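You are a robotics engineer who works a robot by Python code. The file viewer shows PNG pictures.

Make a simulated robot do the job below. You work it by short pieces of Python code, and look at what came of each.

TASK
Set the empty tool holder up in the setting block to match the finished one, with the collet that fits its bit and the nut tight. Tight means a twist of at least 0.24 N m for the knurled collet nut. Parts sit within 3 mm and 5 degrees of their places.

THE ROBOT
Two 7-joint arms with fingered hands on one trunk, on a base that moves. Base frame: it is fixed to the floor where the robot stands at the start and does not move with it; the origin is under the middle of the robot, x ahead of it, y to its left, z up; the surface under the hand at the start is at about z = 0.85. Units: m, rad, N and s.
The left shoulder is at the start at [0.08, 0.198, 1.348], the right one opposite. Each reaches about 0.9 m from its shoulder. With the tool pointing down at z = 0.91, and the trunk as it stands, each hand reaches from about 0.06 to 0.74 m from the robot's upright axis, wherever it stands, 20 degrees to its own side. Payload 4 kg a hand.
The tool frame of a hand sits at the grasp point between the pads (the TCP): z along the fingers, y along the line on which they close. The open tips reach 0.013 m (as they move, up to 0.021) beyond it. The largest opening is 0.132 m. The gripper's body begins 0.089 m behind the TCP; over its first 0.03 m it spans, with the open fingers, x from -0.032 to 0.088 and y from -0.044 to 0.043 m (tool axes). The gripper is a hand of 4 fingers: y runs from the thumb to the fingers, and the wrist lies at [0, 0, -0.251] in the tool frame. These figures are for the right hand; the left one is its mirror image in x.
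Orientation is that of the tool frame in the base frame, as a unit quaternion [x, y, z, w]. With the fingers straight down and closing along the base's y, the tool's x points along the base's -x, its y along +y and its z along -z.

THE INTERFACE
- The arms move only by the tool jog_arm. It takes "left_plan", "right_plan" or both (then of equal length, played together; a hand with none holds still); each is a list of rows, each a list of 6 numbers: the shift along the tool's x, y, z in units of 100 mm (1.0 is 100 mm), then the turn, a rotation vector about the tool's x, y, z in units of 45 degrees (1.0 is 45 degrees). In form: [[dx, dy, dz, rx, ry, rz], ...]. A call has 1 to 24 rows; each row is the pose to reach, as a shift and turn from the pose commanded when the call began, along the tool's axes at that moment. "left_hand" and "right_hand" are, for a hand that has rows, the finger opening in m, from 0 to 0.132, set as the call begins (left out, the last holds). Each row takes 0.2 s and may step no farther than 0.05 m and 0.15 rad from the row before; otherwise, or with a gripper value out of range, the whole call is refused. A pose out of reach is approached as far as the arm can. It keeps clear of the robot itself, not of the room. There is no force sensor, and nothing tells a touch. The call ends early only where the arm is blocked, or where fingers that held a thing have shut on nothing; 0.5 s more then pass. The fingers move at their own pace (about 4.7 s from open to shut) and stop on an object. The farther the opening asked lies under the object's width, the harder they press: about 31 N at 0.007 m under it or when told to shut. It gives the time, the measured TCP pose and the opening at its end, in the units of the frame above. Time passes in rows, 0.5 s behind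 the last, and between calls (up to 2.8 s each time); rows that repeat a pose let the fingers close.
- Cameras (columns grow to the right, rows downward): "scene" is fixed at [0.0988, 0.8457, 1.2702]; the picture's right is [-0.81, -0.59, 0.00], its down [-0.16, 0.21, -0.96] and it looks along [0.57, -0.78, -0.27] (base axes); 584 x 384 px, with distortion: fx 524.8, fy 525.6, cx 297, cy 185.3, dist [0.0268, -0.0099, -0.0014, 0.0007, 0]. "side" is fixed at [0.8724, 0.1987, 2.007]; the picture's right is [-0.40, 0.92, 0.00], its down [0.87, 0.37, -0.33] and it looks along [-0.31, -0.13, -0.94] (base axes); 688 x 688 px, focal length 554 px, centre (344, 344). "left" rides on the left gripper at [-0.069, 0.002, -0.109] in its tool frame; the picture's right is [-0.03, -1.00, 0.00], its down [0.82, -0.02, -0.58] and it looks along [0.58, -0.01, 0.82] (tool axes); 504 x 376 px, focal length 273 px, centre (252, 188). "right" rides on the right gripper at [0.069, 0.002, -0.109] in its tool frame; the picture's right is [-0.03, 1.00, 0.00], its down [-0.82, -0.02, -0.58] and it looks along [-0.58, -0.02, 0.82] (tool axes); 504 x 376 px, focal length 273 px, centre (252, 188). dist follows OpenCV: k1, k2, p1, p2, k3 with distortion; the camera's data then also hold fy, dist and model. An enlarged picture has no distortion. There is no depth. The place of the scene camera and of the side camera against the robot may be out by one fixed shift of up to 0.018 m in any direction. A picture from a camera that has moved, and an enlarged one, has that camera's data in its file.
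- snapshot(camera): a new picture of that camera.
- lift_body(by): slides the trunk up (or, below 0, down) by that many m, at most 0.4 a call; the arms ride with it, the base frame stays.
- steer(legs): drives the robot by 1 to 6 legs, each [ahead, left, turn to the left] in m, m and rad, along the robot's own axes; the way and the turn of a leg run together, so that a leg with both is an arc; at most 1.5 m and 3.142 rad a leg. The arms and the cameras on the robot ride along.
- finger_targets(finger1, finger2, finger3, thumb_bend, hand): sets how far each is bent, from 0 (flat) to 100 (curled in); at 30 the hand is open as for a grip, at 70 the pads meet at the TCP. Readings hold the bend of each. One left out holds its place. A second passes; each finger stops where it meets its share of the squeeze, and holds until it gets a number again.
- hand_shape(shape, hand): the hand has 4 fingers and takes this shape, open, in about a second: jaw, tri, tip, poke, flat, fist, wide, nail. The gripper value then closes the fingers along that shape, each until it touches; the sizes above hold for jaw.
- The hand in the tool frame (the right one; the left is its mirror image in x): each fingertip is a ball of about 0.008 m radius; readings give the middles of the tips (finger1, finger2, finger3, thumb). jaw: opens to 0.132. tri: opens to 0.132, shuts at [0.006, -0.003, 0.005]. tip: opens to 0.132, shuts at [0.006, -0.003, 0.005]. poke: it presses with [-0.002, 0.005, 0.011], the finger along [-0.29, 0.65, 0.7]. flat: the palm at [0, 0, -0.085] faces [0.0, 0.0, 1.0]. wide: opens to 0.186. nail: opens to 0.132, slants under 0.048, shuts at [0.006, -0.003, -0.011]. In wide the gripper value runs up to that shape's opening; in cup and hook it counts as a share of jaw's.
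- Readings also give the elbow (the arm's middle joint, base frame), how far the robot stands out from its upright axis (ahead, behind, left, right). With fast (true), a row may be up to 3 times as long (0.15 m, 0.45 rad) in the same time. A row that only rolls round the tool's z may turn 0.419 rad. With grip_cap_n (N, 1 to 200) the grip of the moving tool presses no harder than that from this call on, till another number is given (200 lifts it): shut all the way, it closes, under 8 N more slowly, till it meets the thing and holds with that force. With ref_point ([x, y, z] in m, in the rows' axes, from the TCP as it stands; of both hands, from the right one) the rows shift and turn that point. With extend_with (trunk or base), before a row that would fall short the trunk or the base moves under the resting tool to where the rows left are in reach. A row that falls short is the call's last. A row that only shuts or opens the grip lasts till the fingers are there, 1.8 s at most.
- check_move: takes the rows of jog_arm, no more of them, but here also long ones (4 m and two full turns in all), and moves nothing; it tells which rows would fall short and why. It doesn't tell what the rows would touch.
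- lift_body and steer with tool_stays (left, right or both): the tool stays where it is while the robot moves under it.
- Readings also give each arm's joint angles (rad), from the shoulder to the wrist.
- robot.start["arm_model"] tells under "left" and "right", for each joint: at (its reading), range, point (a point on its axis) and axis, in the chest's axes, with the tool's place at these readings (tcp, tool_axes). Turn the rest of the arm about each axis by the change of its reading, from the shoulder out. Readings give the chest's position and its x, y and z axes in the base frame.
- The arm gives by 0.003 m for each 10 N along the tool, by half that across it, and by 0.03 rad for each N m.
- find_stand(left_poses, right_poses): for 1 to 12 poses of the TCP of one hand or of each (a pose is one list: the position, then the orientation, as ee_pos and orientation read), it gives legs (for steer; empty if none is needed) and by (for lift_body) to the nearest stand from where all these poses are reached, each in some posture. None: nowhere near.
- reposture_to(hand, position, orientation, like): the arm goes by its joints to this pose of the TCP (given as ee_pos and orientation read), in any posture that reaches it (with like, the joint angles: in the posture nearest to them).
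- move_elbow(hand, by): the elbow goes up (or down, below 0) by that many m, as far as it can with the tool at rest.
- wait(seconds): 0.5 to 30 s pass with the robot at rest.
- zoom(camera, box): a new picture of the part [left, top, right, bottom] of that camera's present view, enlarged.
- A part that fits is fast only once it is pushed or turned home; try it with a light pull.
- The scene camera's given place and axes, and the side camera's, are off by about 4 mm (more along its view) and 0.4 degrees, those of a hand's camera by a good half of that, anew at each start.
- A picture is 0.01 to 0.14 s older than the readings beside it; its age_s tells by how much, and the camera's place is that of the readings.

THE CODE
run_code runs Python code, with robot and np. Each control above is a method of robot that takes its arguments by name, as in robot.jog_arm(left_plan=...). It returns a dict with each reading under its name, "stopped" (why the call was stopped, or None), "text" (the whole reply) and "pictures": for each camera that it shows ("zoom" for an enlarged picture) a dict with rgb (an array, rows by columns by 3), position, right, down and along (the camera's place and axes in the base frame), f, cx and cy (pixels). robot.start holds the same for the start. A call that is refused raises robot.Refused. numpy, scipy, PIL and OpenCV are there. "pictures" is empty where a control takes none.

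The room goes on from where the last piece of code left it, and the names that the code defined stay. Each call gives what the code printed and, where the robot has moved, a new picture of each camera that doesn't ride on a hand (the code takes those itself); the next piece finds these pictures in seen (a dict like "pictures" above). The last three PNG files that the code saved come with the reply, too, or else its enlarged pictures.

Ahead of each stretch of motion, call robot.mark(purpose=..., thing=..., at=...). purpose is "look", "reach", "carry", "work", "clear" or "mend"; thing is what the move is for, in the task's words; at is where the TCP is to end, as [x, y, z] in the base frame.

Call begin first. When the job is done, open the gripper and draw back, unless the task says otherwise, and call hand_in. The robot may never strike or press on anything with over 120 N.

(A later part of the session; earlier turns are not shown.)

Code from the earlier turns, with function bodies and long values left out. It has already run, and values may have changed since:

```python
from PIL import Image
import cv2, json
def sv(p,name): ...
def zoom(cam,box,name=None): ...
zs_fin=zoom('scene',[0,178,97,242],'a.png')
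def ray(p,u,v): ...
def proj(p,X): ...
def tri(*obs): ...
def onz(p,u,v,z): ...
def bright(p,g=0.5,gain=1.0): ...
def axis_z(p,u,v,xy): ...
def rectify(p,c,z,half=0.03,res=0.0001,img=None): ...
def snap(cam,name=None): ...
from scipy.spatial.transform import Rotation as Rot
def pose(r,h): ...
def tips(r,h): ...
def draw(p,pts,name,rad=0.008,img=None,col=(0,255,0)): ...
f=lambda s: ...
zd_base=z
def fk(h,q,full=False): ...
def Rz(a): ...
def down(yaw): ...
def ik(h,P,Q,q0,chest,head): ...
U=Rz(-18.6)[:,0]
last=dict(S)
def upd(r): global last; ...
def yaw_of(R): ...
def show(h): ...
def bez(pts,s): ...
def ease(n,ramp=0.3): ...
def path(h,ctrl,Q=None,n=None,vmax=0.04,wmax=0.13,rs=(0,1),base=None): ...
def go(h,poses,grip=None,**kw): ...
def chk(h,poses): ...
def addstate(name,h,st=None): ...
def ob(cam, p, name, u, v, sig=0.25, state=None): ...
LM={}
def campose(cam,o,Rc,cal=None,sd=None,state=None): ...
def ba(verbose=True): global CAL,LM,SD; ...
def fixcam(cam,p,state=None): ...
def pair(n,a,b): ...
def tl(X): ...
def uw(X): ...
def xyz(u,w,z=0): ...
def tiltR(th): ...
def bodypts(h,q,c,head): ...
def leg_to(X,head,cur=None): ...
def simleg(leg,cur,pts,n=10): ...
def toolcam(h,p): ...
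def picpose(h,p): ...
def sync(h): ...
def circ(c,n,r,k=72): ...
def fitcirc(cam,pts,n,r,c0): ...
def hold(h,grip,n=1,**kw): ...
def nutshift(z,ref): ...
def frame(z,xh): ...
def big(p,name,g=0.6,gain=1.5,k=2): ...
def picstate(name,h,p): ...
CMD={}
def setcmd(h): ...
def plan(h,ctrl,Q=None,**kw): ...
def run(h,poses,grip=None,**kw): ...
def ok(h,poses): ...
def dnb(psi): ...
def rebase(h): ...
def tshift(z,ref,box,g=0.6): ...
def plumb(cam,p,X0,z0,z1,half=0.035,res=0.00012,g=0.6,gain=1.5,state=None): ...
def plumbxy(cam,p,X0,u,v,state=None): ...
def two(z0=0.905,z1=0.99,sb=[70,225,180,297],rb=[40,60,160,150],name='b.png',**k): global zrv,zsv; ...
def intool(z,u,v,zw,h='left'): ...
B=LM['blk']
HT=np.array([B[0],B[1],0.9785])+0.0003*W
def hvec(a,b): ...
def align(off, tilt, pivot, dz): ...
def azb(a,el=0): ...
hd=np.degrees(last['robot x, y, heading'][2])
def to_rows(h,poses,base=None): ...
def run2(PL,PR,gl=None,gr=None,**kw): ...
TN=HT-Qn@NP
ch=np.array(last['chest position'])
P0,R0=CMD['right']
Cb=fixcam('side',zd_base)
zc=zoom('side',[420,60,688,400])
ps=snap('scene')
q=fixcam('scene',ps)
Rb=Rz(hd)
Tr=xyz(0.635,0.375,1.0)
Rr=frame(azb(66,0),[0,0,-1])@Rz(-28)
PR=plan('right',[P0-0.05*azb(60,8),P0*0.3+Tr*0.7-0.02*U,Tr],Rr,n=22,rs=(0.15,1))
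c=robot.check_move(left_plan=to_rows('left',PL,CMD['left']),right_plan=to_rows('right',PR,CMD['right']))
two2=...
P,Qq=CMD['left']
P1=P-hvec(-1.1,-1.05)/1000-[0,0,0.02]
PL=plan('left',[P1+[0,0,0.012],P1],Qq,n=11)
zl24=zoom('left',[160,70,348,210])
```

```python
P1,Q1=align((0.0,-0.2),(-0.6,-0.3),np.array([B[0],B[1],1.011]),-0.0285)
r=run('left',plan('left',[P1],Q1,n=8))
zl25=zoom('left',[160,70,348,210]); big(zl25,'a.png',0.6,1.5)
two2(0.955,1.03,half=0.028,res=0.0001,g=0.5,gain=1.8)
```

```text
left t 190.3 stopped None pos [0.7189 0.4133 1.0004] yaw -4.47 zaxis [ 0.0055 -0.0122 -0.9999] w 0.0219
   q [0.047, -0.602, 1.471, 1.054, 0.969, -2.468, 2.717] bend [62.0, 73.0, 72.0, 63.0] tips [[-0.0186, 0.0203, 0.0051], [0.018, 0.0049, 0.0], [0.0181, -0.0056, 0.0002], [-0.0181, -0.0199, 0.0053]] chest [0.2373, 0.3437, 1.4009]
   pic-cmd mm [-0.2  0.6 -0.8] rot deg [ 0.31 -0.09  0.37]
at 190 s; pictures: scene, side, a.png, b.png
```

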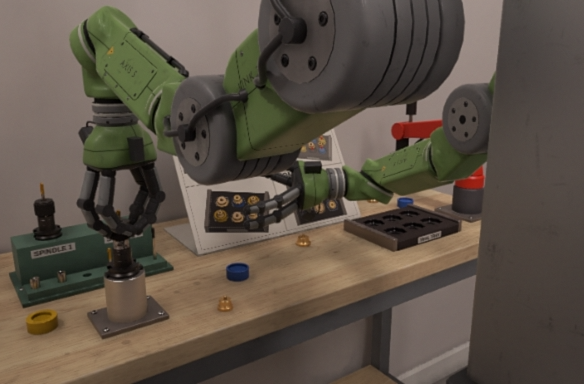

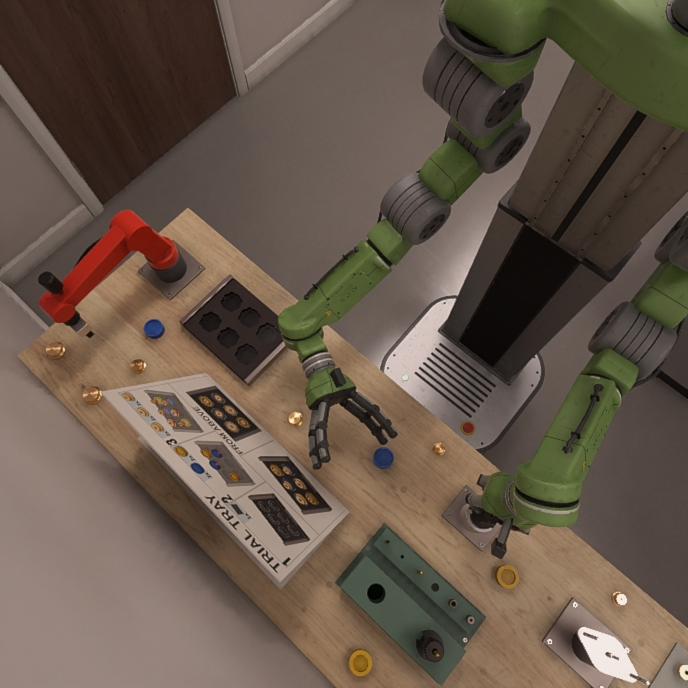

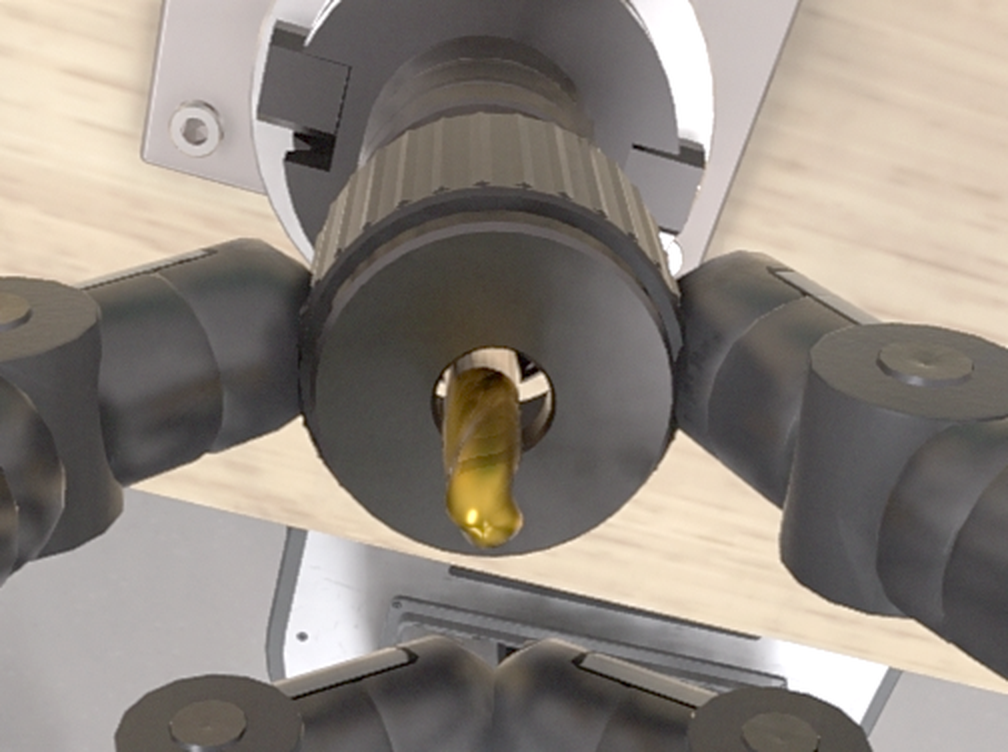

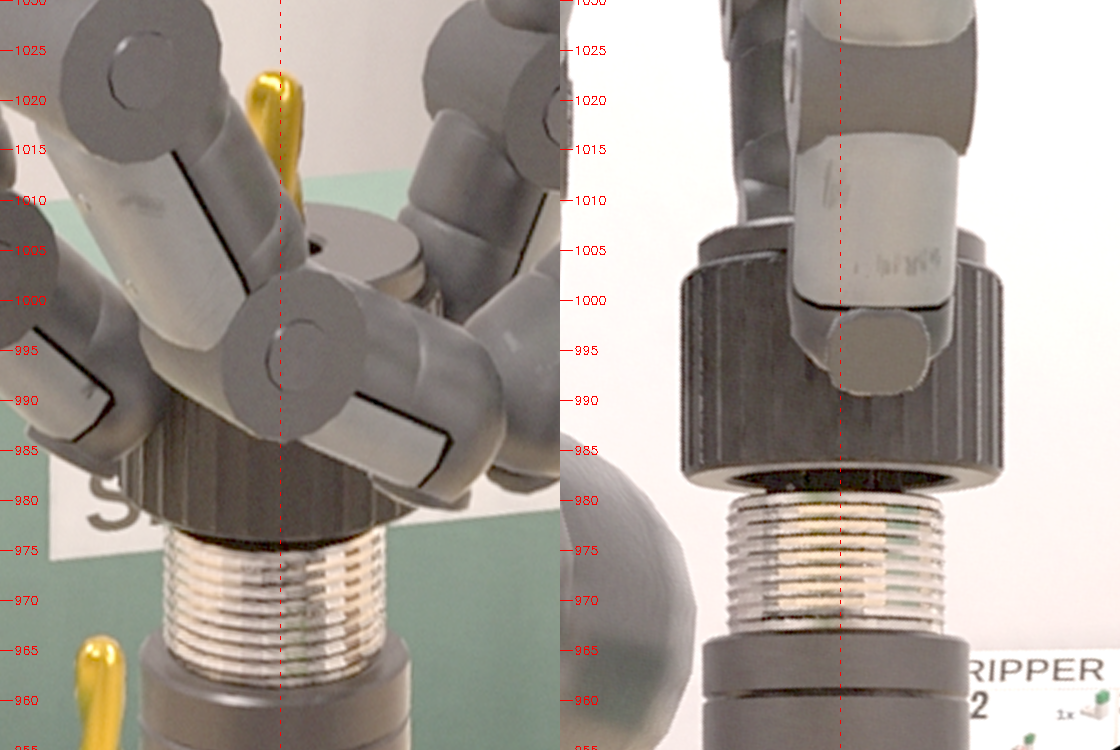

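```python
P,Qq=CMD['left']; P1=P-hvec(0.65,0.6)/1000
r=run('left',[(P1-[0,0,z],Qq) for z in (0.0003,0.001,0.002,0.0035,0.005,0.0065,0.0075)])
zl26=zoom('left',[160,70,348,210]); big(zl26,'a.png',0.6,1.5); print(tshift(zl26,zl25,(165,60,330,160)))
two2(0.955,1.03,half=0.028,res=0.0001,g=0.5,gain=1.8)
```

```text
left t 192.2 stopped None pos [0.7174 0.4149 0.9916] yaw -4.47 zaxis [ 0.0056 -0.0102 -0.9999] w 0.0218
   q [0.049, -0.599, 1.443, 1.066, 0.948, -2.44, 2.695] bend [62.0, 73.0, 72.0, 63.0] tips [[-0.0186, 0.0203, 0.0051], [0.018, 0.0049, 0.0], [0.0181, -0.0056, 0.0002], [-0.0181, -0.0199, 0.0053]] chest [0.2373, 0.3438, 1.4009]
   pic-cmd mm [ 0.   0.2 -1.5] rot deg [0.33 0.01 0.35]
(0, 0, 0.93)
at 192 s; pictures: scene, side, a.png, b.png
```

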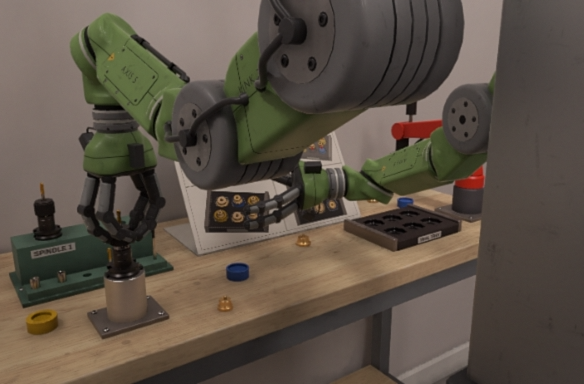

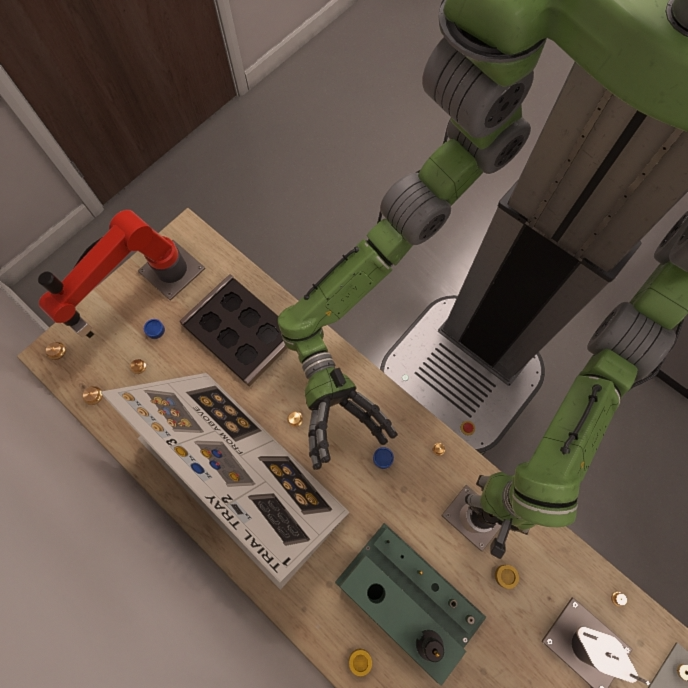

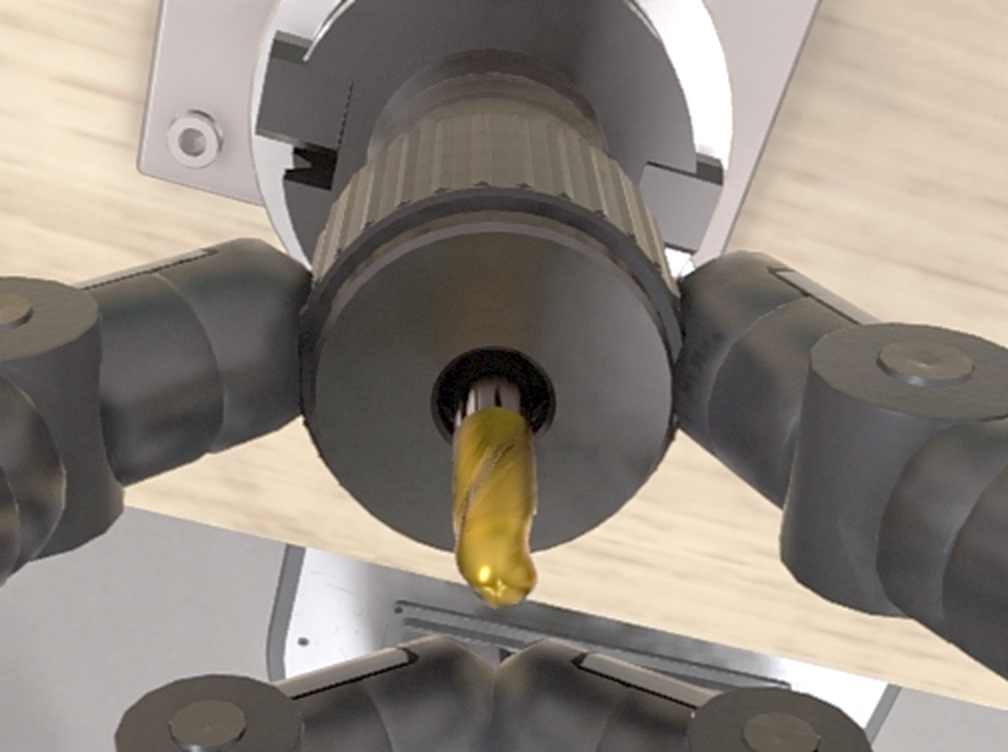

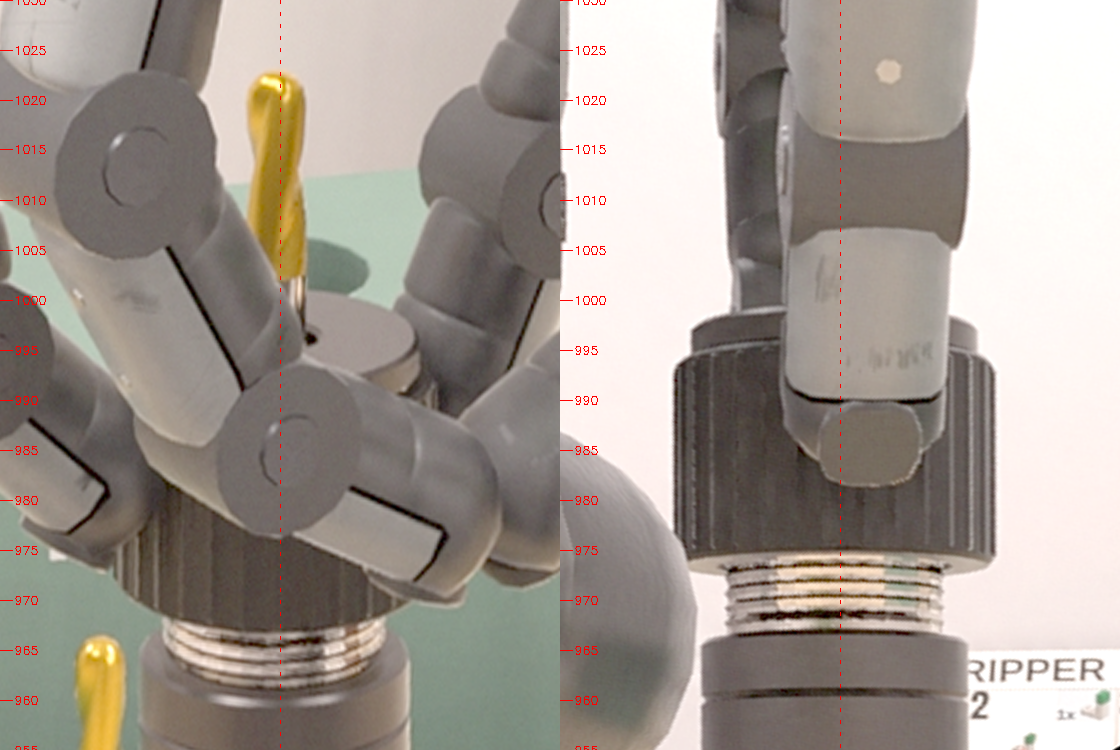

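```python
P,Qq=CMD['left']
r=run('left',[(P-[0,0,z],Qq) for z in (0.001,0.002,0.003,0.004)])
zl26=zoom('left',[160,70,348,210]); big(zl26,'a.png',0.6,1.5); print(tshift(zl26,zl25,(165,60,330,160)))
two2(0.955,1.03,half=0.028,res=0.0001,g=0.5,gain=1.8)
F=LM['fin_top']
a,_=plumb('scene',zs_fin,F,0.955,1.03,half=0.028,res=0.0001,g=0.5,gain=1.8)
zf=zoom('right',[200,0,310,82]); b,_=plumb('right',zf,F,0.955,1.03,half=0.028,res=0.0001,g=0.5,gain=1.8); Image.fromarray(np.hstack([a,b])).save('c.png')
```

```text
left t 193.2 stopped None pos [0.7171 0.4163 0.991 ] yaw -4.35 zaxis [ 0.0075 -0.0123 -0.9999] w 0.0218
   q [0.049, -0.599, 1.436, 1.072, 0.942, -2.431, 2.688] bend [62.0, 73.0, 72.0, 63.0] tips [[-0.0186, 0.0203, 0.0051], [0.018, 0.0049, 0.0], [0.0181, -0.0056, 0.0002], [-0.0181, -0.0199, 0.0053]] chest [0.2367, 0.3438, 1.401]
   pic-cmd mm [0.1 0.8 1.2] rot deg [ 0.19 -0.38  0.4 ]
(0, 1, 0.93)
at 193 s; pictures: scene, side, a.png, b.png, c.png
```

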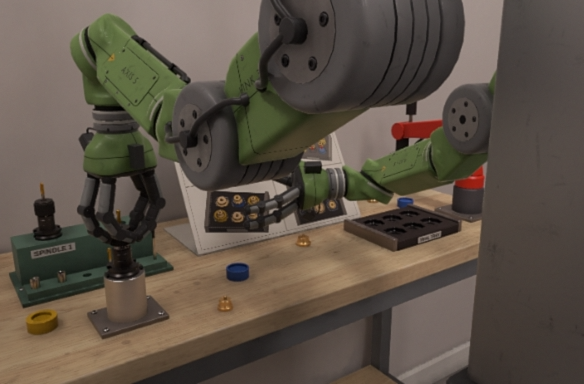

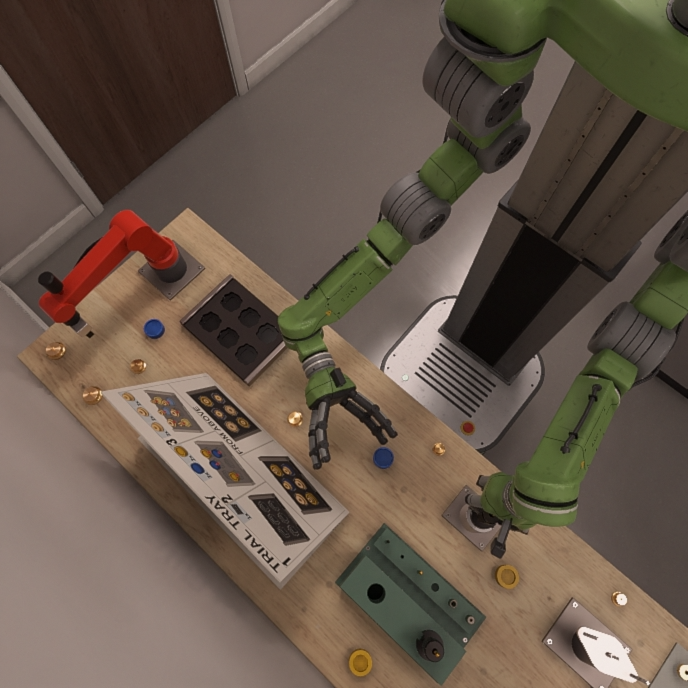

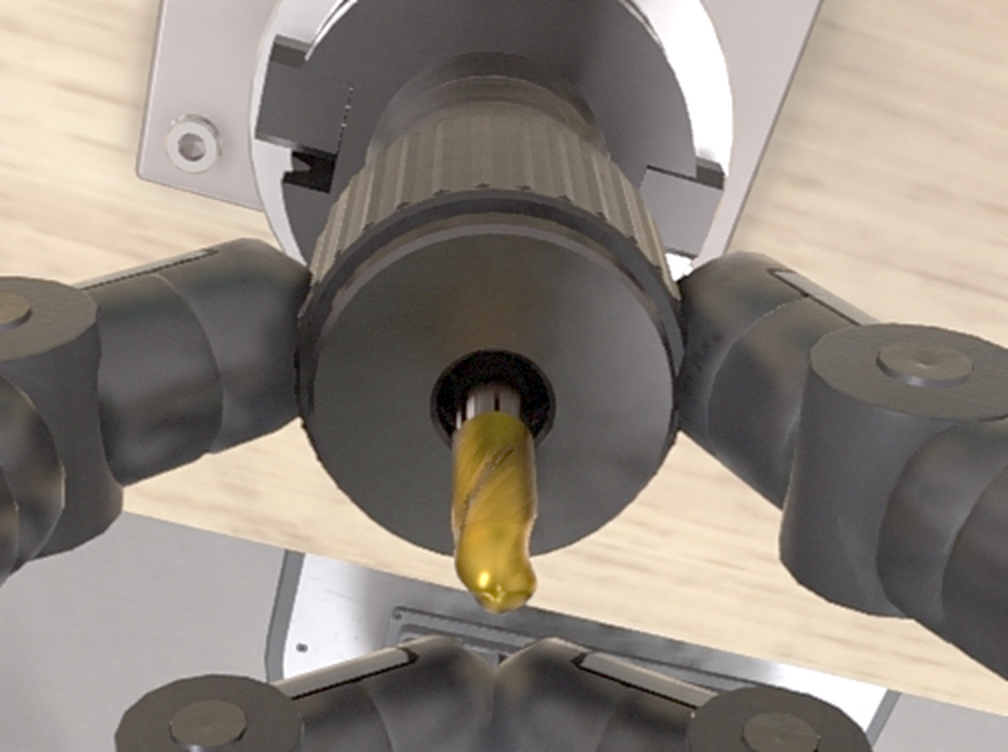

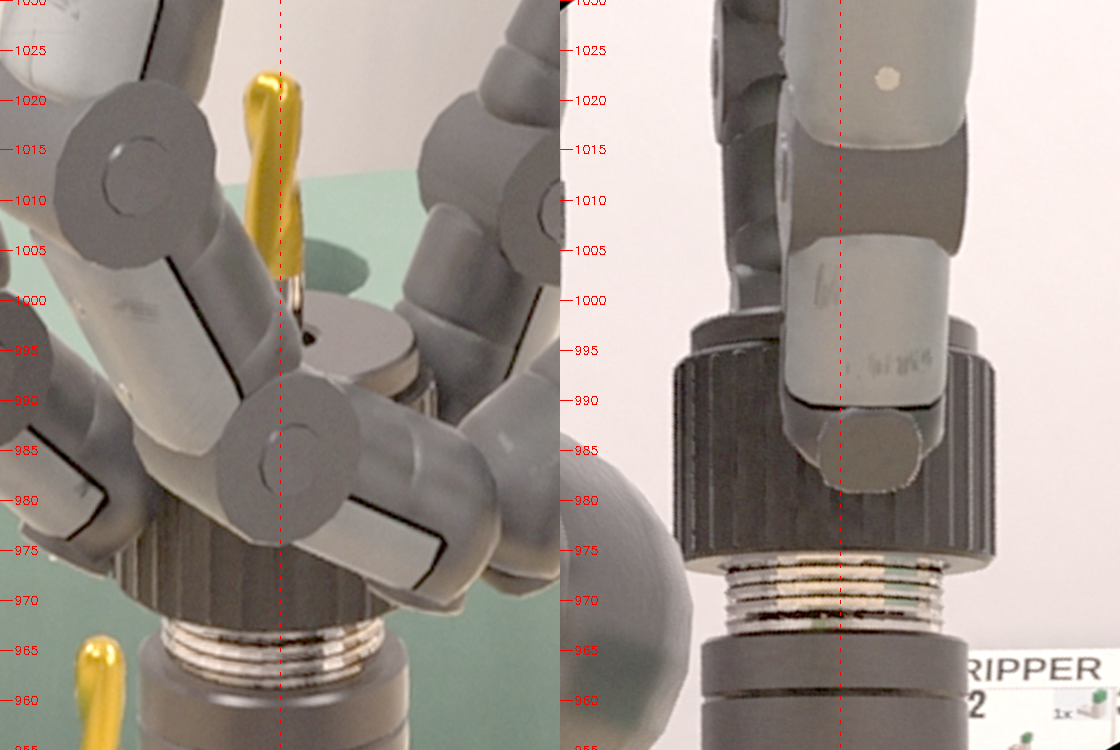

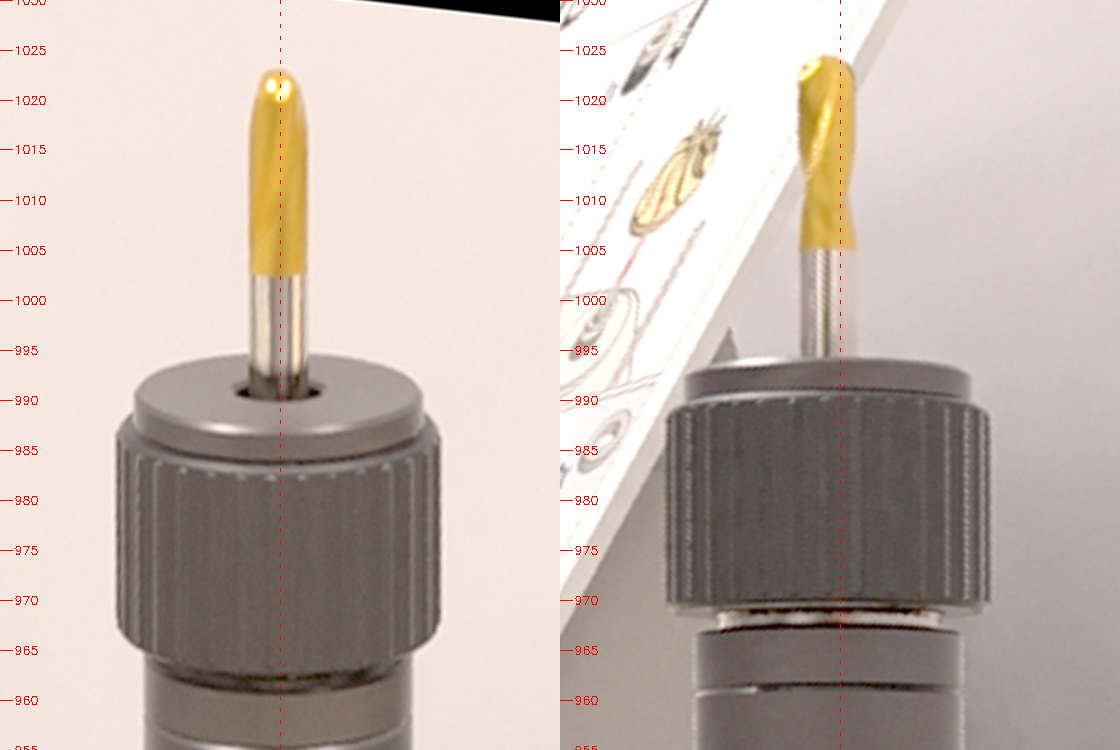

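```python
Xt=onz(toolcam('left',zl26),493/2,403/2,-0.0052); print(Xt)
NP=np.array([Xt[0],Xt[1],0.005])
P,Qq=CMD['left']; AX=P+Qq@NP; print(AX,HT)
def turn(deg,dz,n=None,ramp=0.12):
    P,Qq=CMD['left']; n=n or int(np.ceil(abs(np.radians(deg))/0.145/(1-ramp)))
    return [(np.r_[(AX+Rz(deg*e)@(P-AX))[:2],P[2]+dz*e],Rz(deg*e)@Qq) for e in ease(n,ramp)]
pp=turn(-165,0.0); print(len(pp))
if ok('left',pp):
    robot.mark(purpose='work',thing='knurled collet nut',at=[float(v) for v in pp[-1][0]])
    r=run('left',pp)
    zl27=zoom('left',[160,70,348,210]); big(zl27,'a.png',0.6,1.5); print(tshift(zl27,zl26,(165,60,330,160)))
    two2(0.955,1.03,half=0.028,res=0.0001,g=0.5,gain=1.8)
```

```text
[-0.0175  0.0007 -0.0052]
[0.736  0.4139 0.984 ] [0.7357 0.4142 0.9785]
23
every row is in reach
left fingertips at the last pose, as now bent (base frame): [[0.739, 0.394, 0.984], [0.771, 0.416, 0.989], [0.769, 0.427, 0.989], [0.731, 0.434, 0.984]]
left t 198.3 stopped None pos [0.7527 0.4165 0.9907] yaw -169.44 zaxis [-0.0055  0.0156 -0.9999] w 0.0219
   q [0.066, -0.257, 1.025, 1.239, 1.14, -2.705, 0.0] bend [62.0, 73.0, 72.0, 63.0] tips [[-0.0186, 0.0203, 0.0051], [0.018, 0.0049, 0.0], [0.0181, -0.0056, 0.0002], [-0.0181, -0.0199, 0.0053]] chest [0.2382, 0.3426, 1.4033]
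   pic-cmd mm [-1.1  0.9  1.4] rot deg [ 0.02 -0.23  0.23]
(0, 1, 0.87)
at 198 s; pictures: scene, side, a.png, b.png
```

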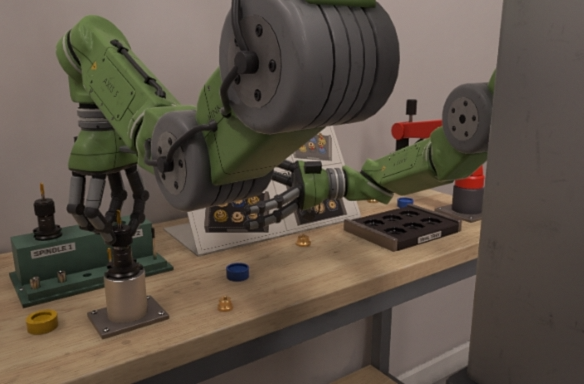

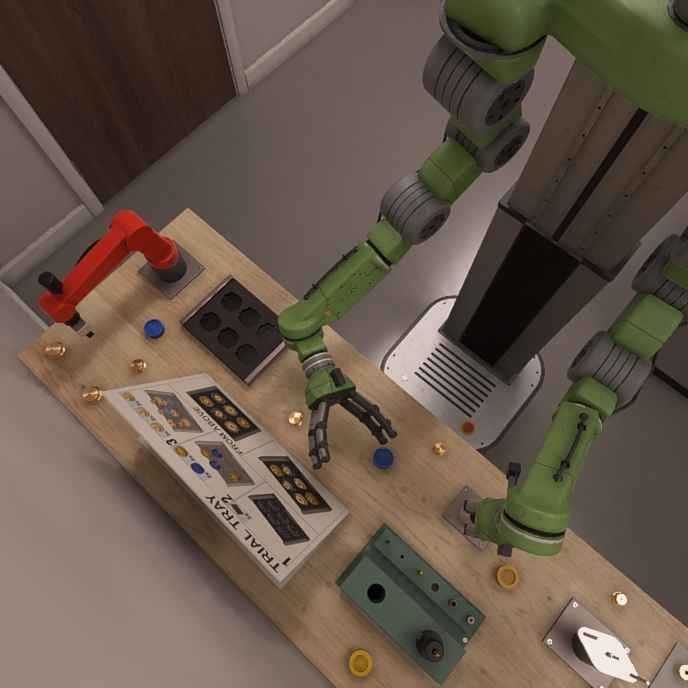

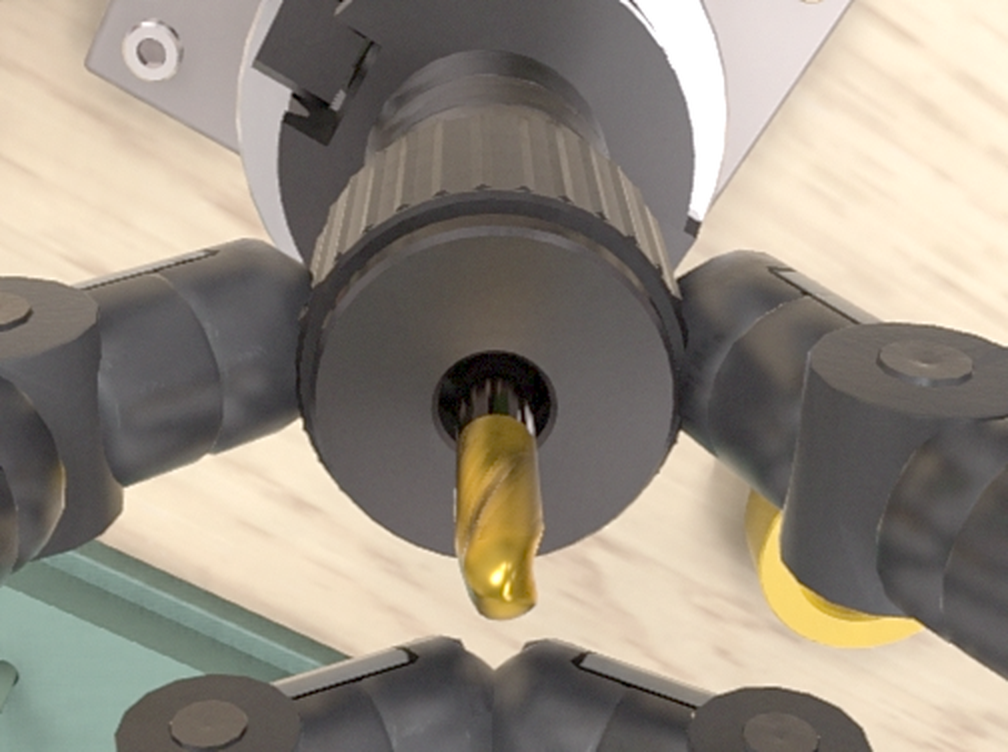

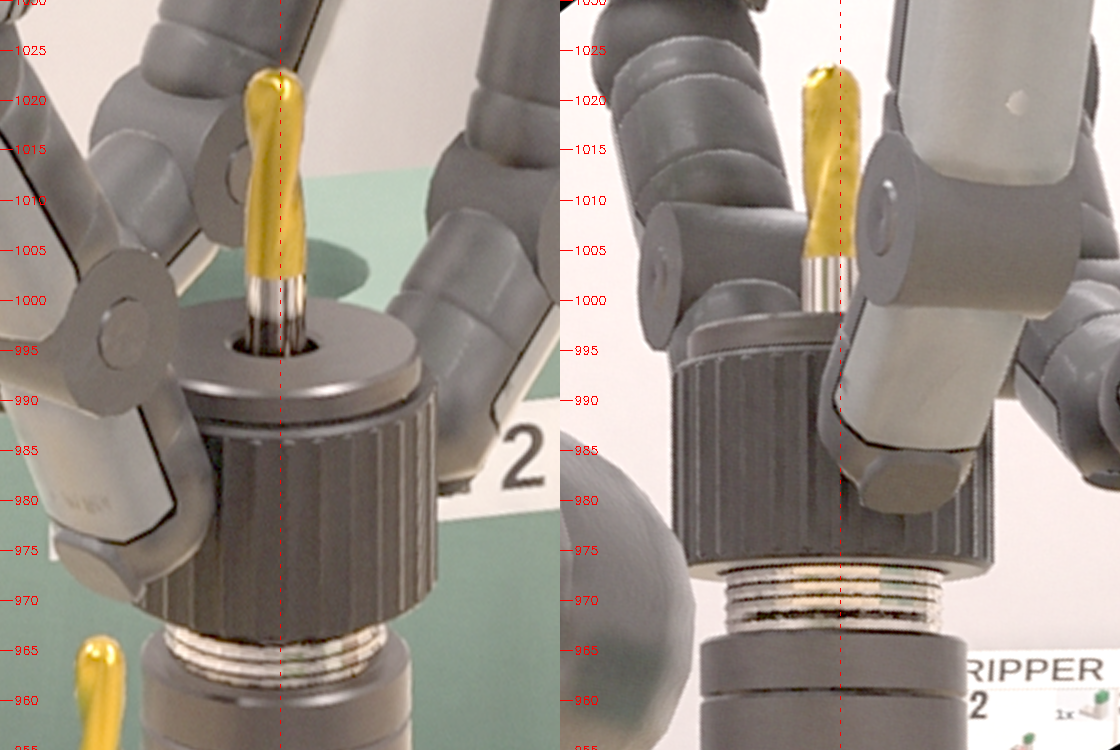

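```python
pp=turn(-155,0.0); print(len(pp))
if ok('left',pp):
    robot.mark(purpose='work',thing='knurled collet nut',at=[float(v) for v in pp[-1][0]])
    r=run('left',pp)
    zl27=zoom('left',[160,70,348,210]); big(zl27,'a.png',0.6,1.5); print(tshift(zl27,zl26,(165,60,330,160)))
    two2(0.955,1.03,half=0.028,res=0.0001,g=0.5,gain=1.8)
```

```text
22
every row is in reach
left fingertips at the last pose, as now bent (base frame): [[0.724, 0.431, 0.984], [0.704, 0.397, 0.989], [0.71, 0.388, 0.989], [0.748, 0.398, 0.984]]
left t 203.2 stopped None pos [0.7213 0.403  0.99  ] yaw 35.53 zaxis [ 0.0139 -0.004  -0.9999] w 0.0218
   q [0.014, -0.276, 0.85, 1.506, 1.316, -2.882, -2.487] bend [62.0, 73.0, 72.0, 63.0] tips [[-0.0186, 0.0203, 0.0051], [0.018, 0.0049, 0.0], [0.0181, -0.0056, 0.0002], [-0.0195, -0.0202, 0.0048]] chest [0.2377, 0.3431, 1.4073]
   pic-cmd mm [-2.1  0.6  1.1] rot deg [0.24 0.01 0.16]
(0, -2, 0.73)
at 203 s; pictures: scene, side, a.png, b.png
```

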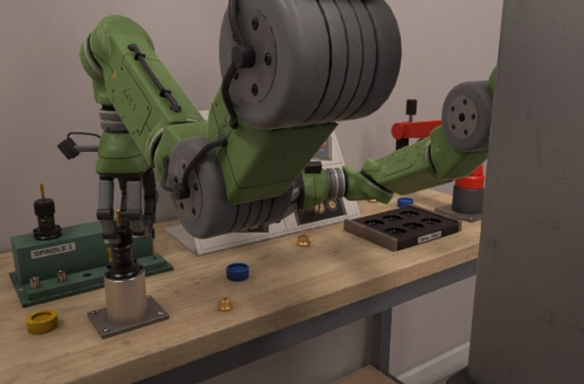

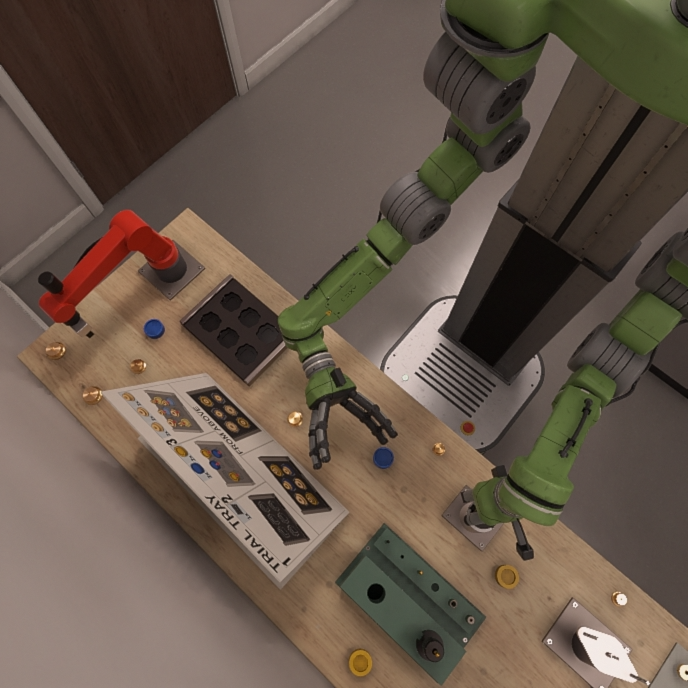

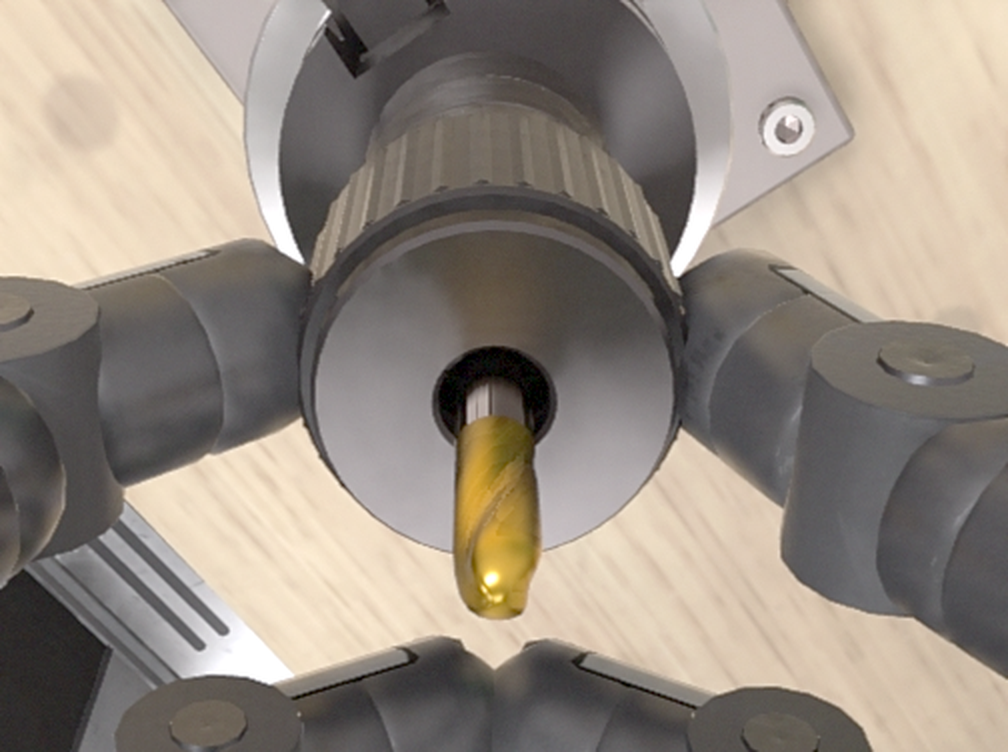

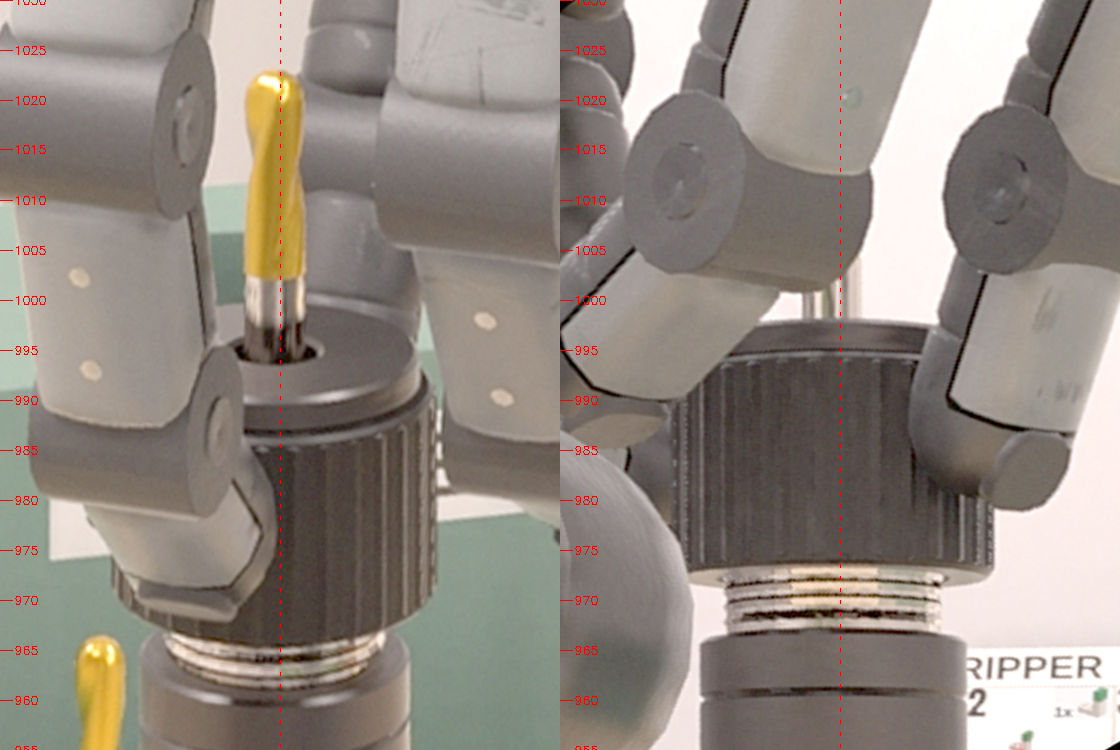

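```python
NP=np.array([-0.0178,0.0004,0.005]); PSI=14-320
def at(psi,z): Qq=dnb(psi); p=AX-Qq@NP; p[2]=z; return (p,Qq)
def rewind(psi0,psi1,z):
    P,Qq=CMD['left']; p_,Q_=at(psi0,z); dP=P-p_; dv=Rot.from_matrix(Q_.T@Qq).as_rotvec()
    pp=[(P,Qq)]*3
    for e in ease(21,0.2):
        p,Q_=at(psi0+(psi1-psi0)*e,z); k=max(0,1-3*e); pp.append((p+dP*k,Q_@Rot.from_rotvec(dv*k).as_matrix()))
    return pp
ZG=0.9875
pp=rewind(PSI,22,ZG)
if ok('left',pp):
    robot.mark(purpose='work',thing='knurled collet nut',at=[float(v) for v in pp[-1][0]])
    r=run('left',pp,grip=0.046,fast=True); PSI=22; print(last['left_elbow'])
    zl28=zoom('left',[160,70,348,210]); big(zl28,'a.png',0.6,1.5)
    two2(0.955,1.03,half=0.028,res=0.0001,g=0.5,gain=1.8)
```

```text
every row is in reach
left fingertips at the last pose, as now bent (base frame): [[0.734, 0.435, 0.983], [0.7, 0.417, 0.988], [0.7, 0.406, 0.988], [0.738, 0.394, 0.983]]
left t 209.5 stopped None pos [0.7172 0.4117 0.9887] yaw 3.32 zaxis [ 0.  0. -1.] w 0.046
   q [0.037, -0.628, 1.508, 0.962, 0.862, -2.332, 2.761] bend [56.0, 56.0, 56.0, 56.0] tips [[-0.0187, 0.0307, 0.0058], [0.0184, 0.0308, 0.0046], [0.0183, -0.0315, 0.0049], [-0.0186, -0.0312, 0.0043]] chest [0.2375, 0.3434, 1.4082]
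   pic-cmd mm [ 0.   0.6 -1. ] rot deg [-0.04  0.06  0.08]
[0.4215, 0.4941, 1.191]
at 209 s; pictures: scene, side, a.png, b.png
```

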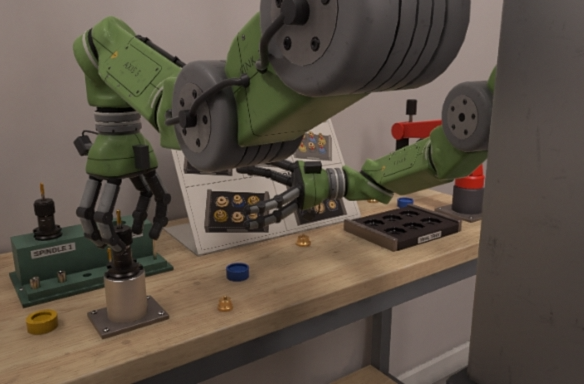

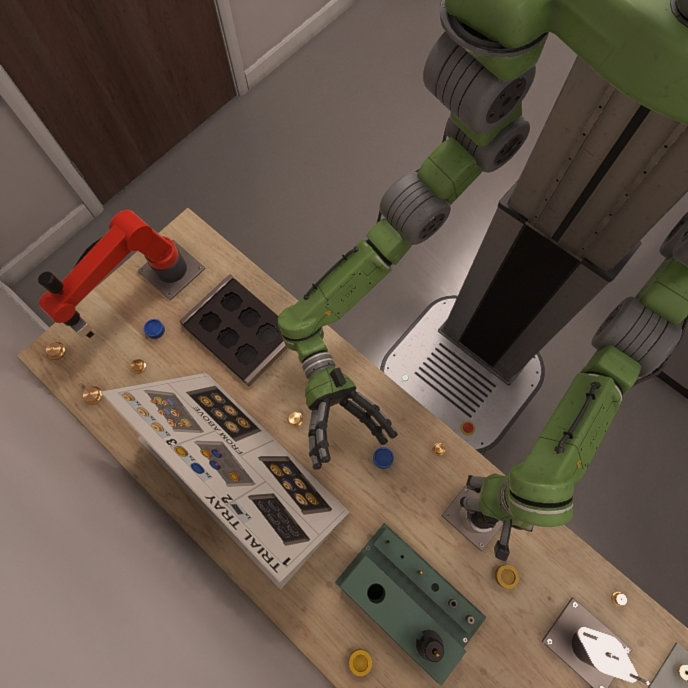

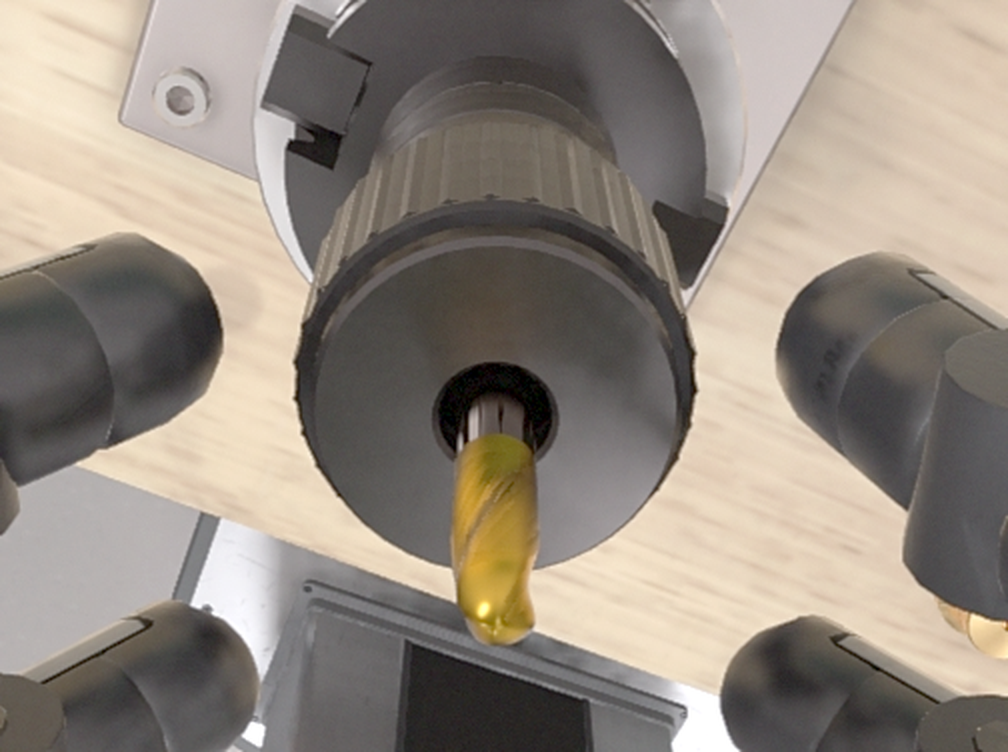

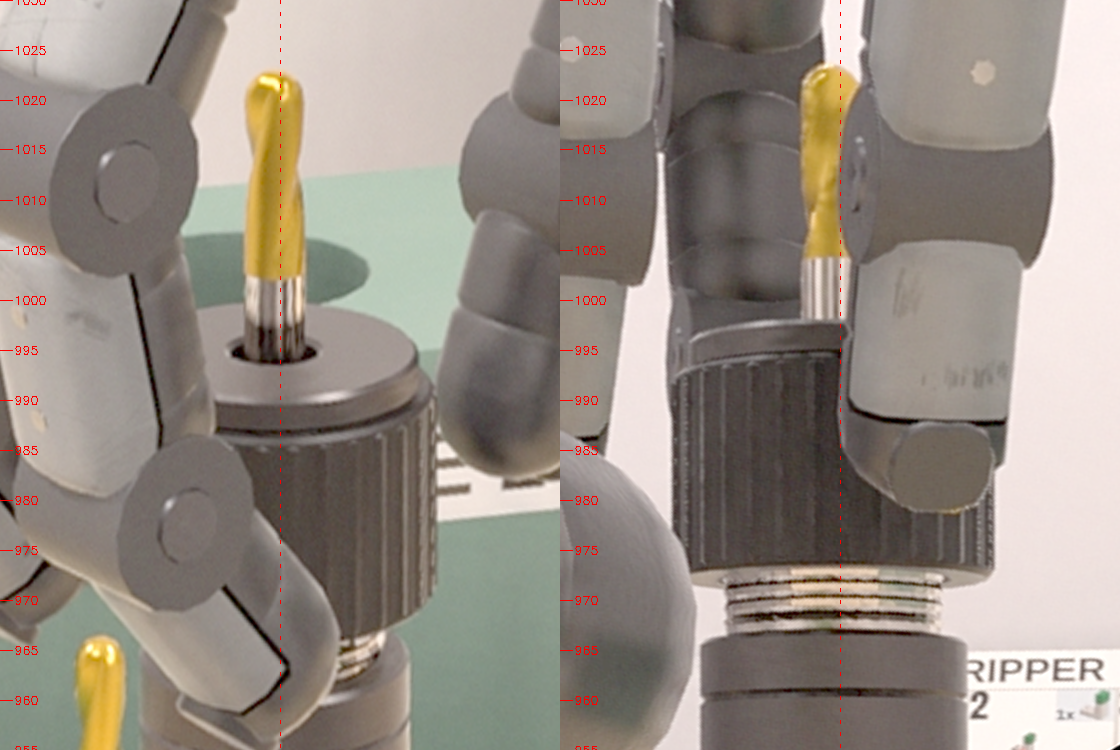

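```python
def notch(z,zt):
    # angular brightness profile of the knurl's top edge, in the hand's frame
    A=toolcam('left',z); g=cv2.cvtColor(bright(z,0.6,1.5),cv2.COLOR_RGB2GRAY).astype(np.float32)
    an=np.radians(np.arange(130,230,0.2)); zz=np.arange(zt+0.002,zt+0.024,0.0001)
    X=np.stack([NP[0]+0.016*np.cos(an)[None]+0*zz[:,None],NP[1]+0.016*np.sin(an)[None]+0*zz[:,None],zz[:,None]+0*an[None]],-1)
    uv=proj(A,X).astype(np.float32); im=cv2.remap(g,uv[...,0]-0.5,uv[...,1]-0.5,cv2.INTER_CUBIC)
    return np.clip((im-im.mean())*4+128,0,255).astype(np.uint8)
KN=[]
def kn(): z=zoom('left',[206,84,298,153]); KN.append(z); return z
def showkn(k,name='c.png'): Image.fromarray(np.vstack([cv2.resize(bright(z,0.55,1.7)[20:170],None,fx=2,fy=2,interpolation=cv2.INTER_CUBIC) for z in KN[-k:]])).save(name)
r=run('left',[CMD['left']]*5,grip=0.012,grip_cap_n=200); kn()
for k in range(2):
    pp=turn(-170,-0.0008)
    if r['stopped'] or not ok('left',pp): break
    robot.mark(purpose='work',thing='knurled collet nut',at=[float(v) for v in pp[-1][0]])
    r=run('left',pp); PSI-=170; kn()
zl28=zoom('left',[160,70,348,210]); big(zl28,'a.png',0.6,1.5)
two2(0.955,1.03,half=0.028,res=0.0001,g=0.5,gain=1.8); showkn(3); print(PSI)
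```

```text
left t 211.8 stopped None pos [0.7183 0.4135 0.9869] yaw 3.32 zaxis [-0.002  -0.0001 -1.    ] w 0.0236
   q [0.038, -0.628, 1.506, 0.962, 0.862, -2.332, 2.759] bend [62.0, 73.0, 73.0, 62.0] tips [[-0.0179, 0.0212, 0.0048], [0.0184, 0.0045, -0.0009], [0.0188, -0.0049, -0.0012], [-0.0193, -0.0192, 0.0039]] chest [0.2377, 0.3433, 1.4081]
   pic-cmd mm [-1.1  0.6 -1.3] rot deg [0.06 0.22 0.09]
every row is in reach
left fingertips at the last pose, as now bent (base frame): [[0.74, 0.394, 0.982], [0.771, 0.418, 0.988], [0.769, 0.428, 0.988], [0.73, 0.433, 0.983]]
left t 216.9 stopped None pos [0.7542 0.4174 0.9887] yaw -166.56 zaxis [ 0.0037  0.0025 -1.    ] w 0.0228
   q [0.073, -0.29, 1.049, 1.213, 1.051, -2.587, -0.051] bend [63.0, 73.0, 73.0, 62.0] tips [[-0.0179, 0.0212, 0.0048], [0.0181, 0.0045, -0.0006], [0.0188, -0.0049, -0.0012], [-0.0186, -0.0187, 0.0039]] chest [0.2383, 0.3437, 1.4099]
   pic-cmd mm [-0.6  0.5 -0.3] rot deg [ 0.1  -0.39  0.19]
every row is in reach
left fingertips at the last pose, as now bent (base frame): [[0.728, 0.433, 0.981], [0.701, 0.404, 0.986], [0.705, 0.395, 0.987], [0.743, 0.396, 0.982]]
left t 222.1 stopped None pos [0.7186 0.4079 0.9847] yaw 23.43 zaxis [ 0.0012 -0.0059 -1.    ] w 0.0224
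   q [0.028, -0.274, 0.827, 1.513, 1.312, -2.873, -2.716] bend [63.0, 73.0, 73.0, 62.0] tips [[-0.0179, 0.0212, 0.0048], [0.0181, 0.0045, -0.0006], [0.0188, -0.0049, -0.0012], [-0.0186, -0.0187, 0.0039]] chest [0.2384, 0.3433, 1.4099]
   pic-cmd mm [-1.   1.   0.1] rot deg [-0.28  0.2   0.2 ]
-318
at 222 s; pictures: scene, side, a.png, b.png, c.png
```

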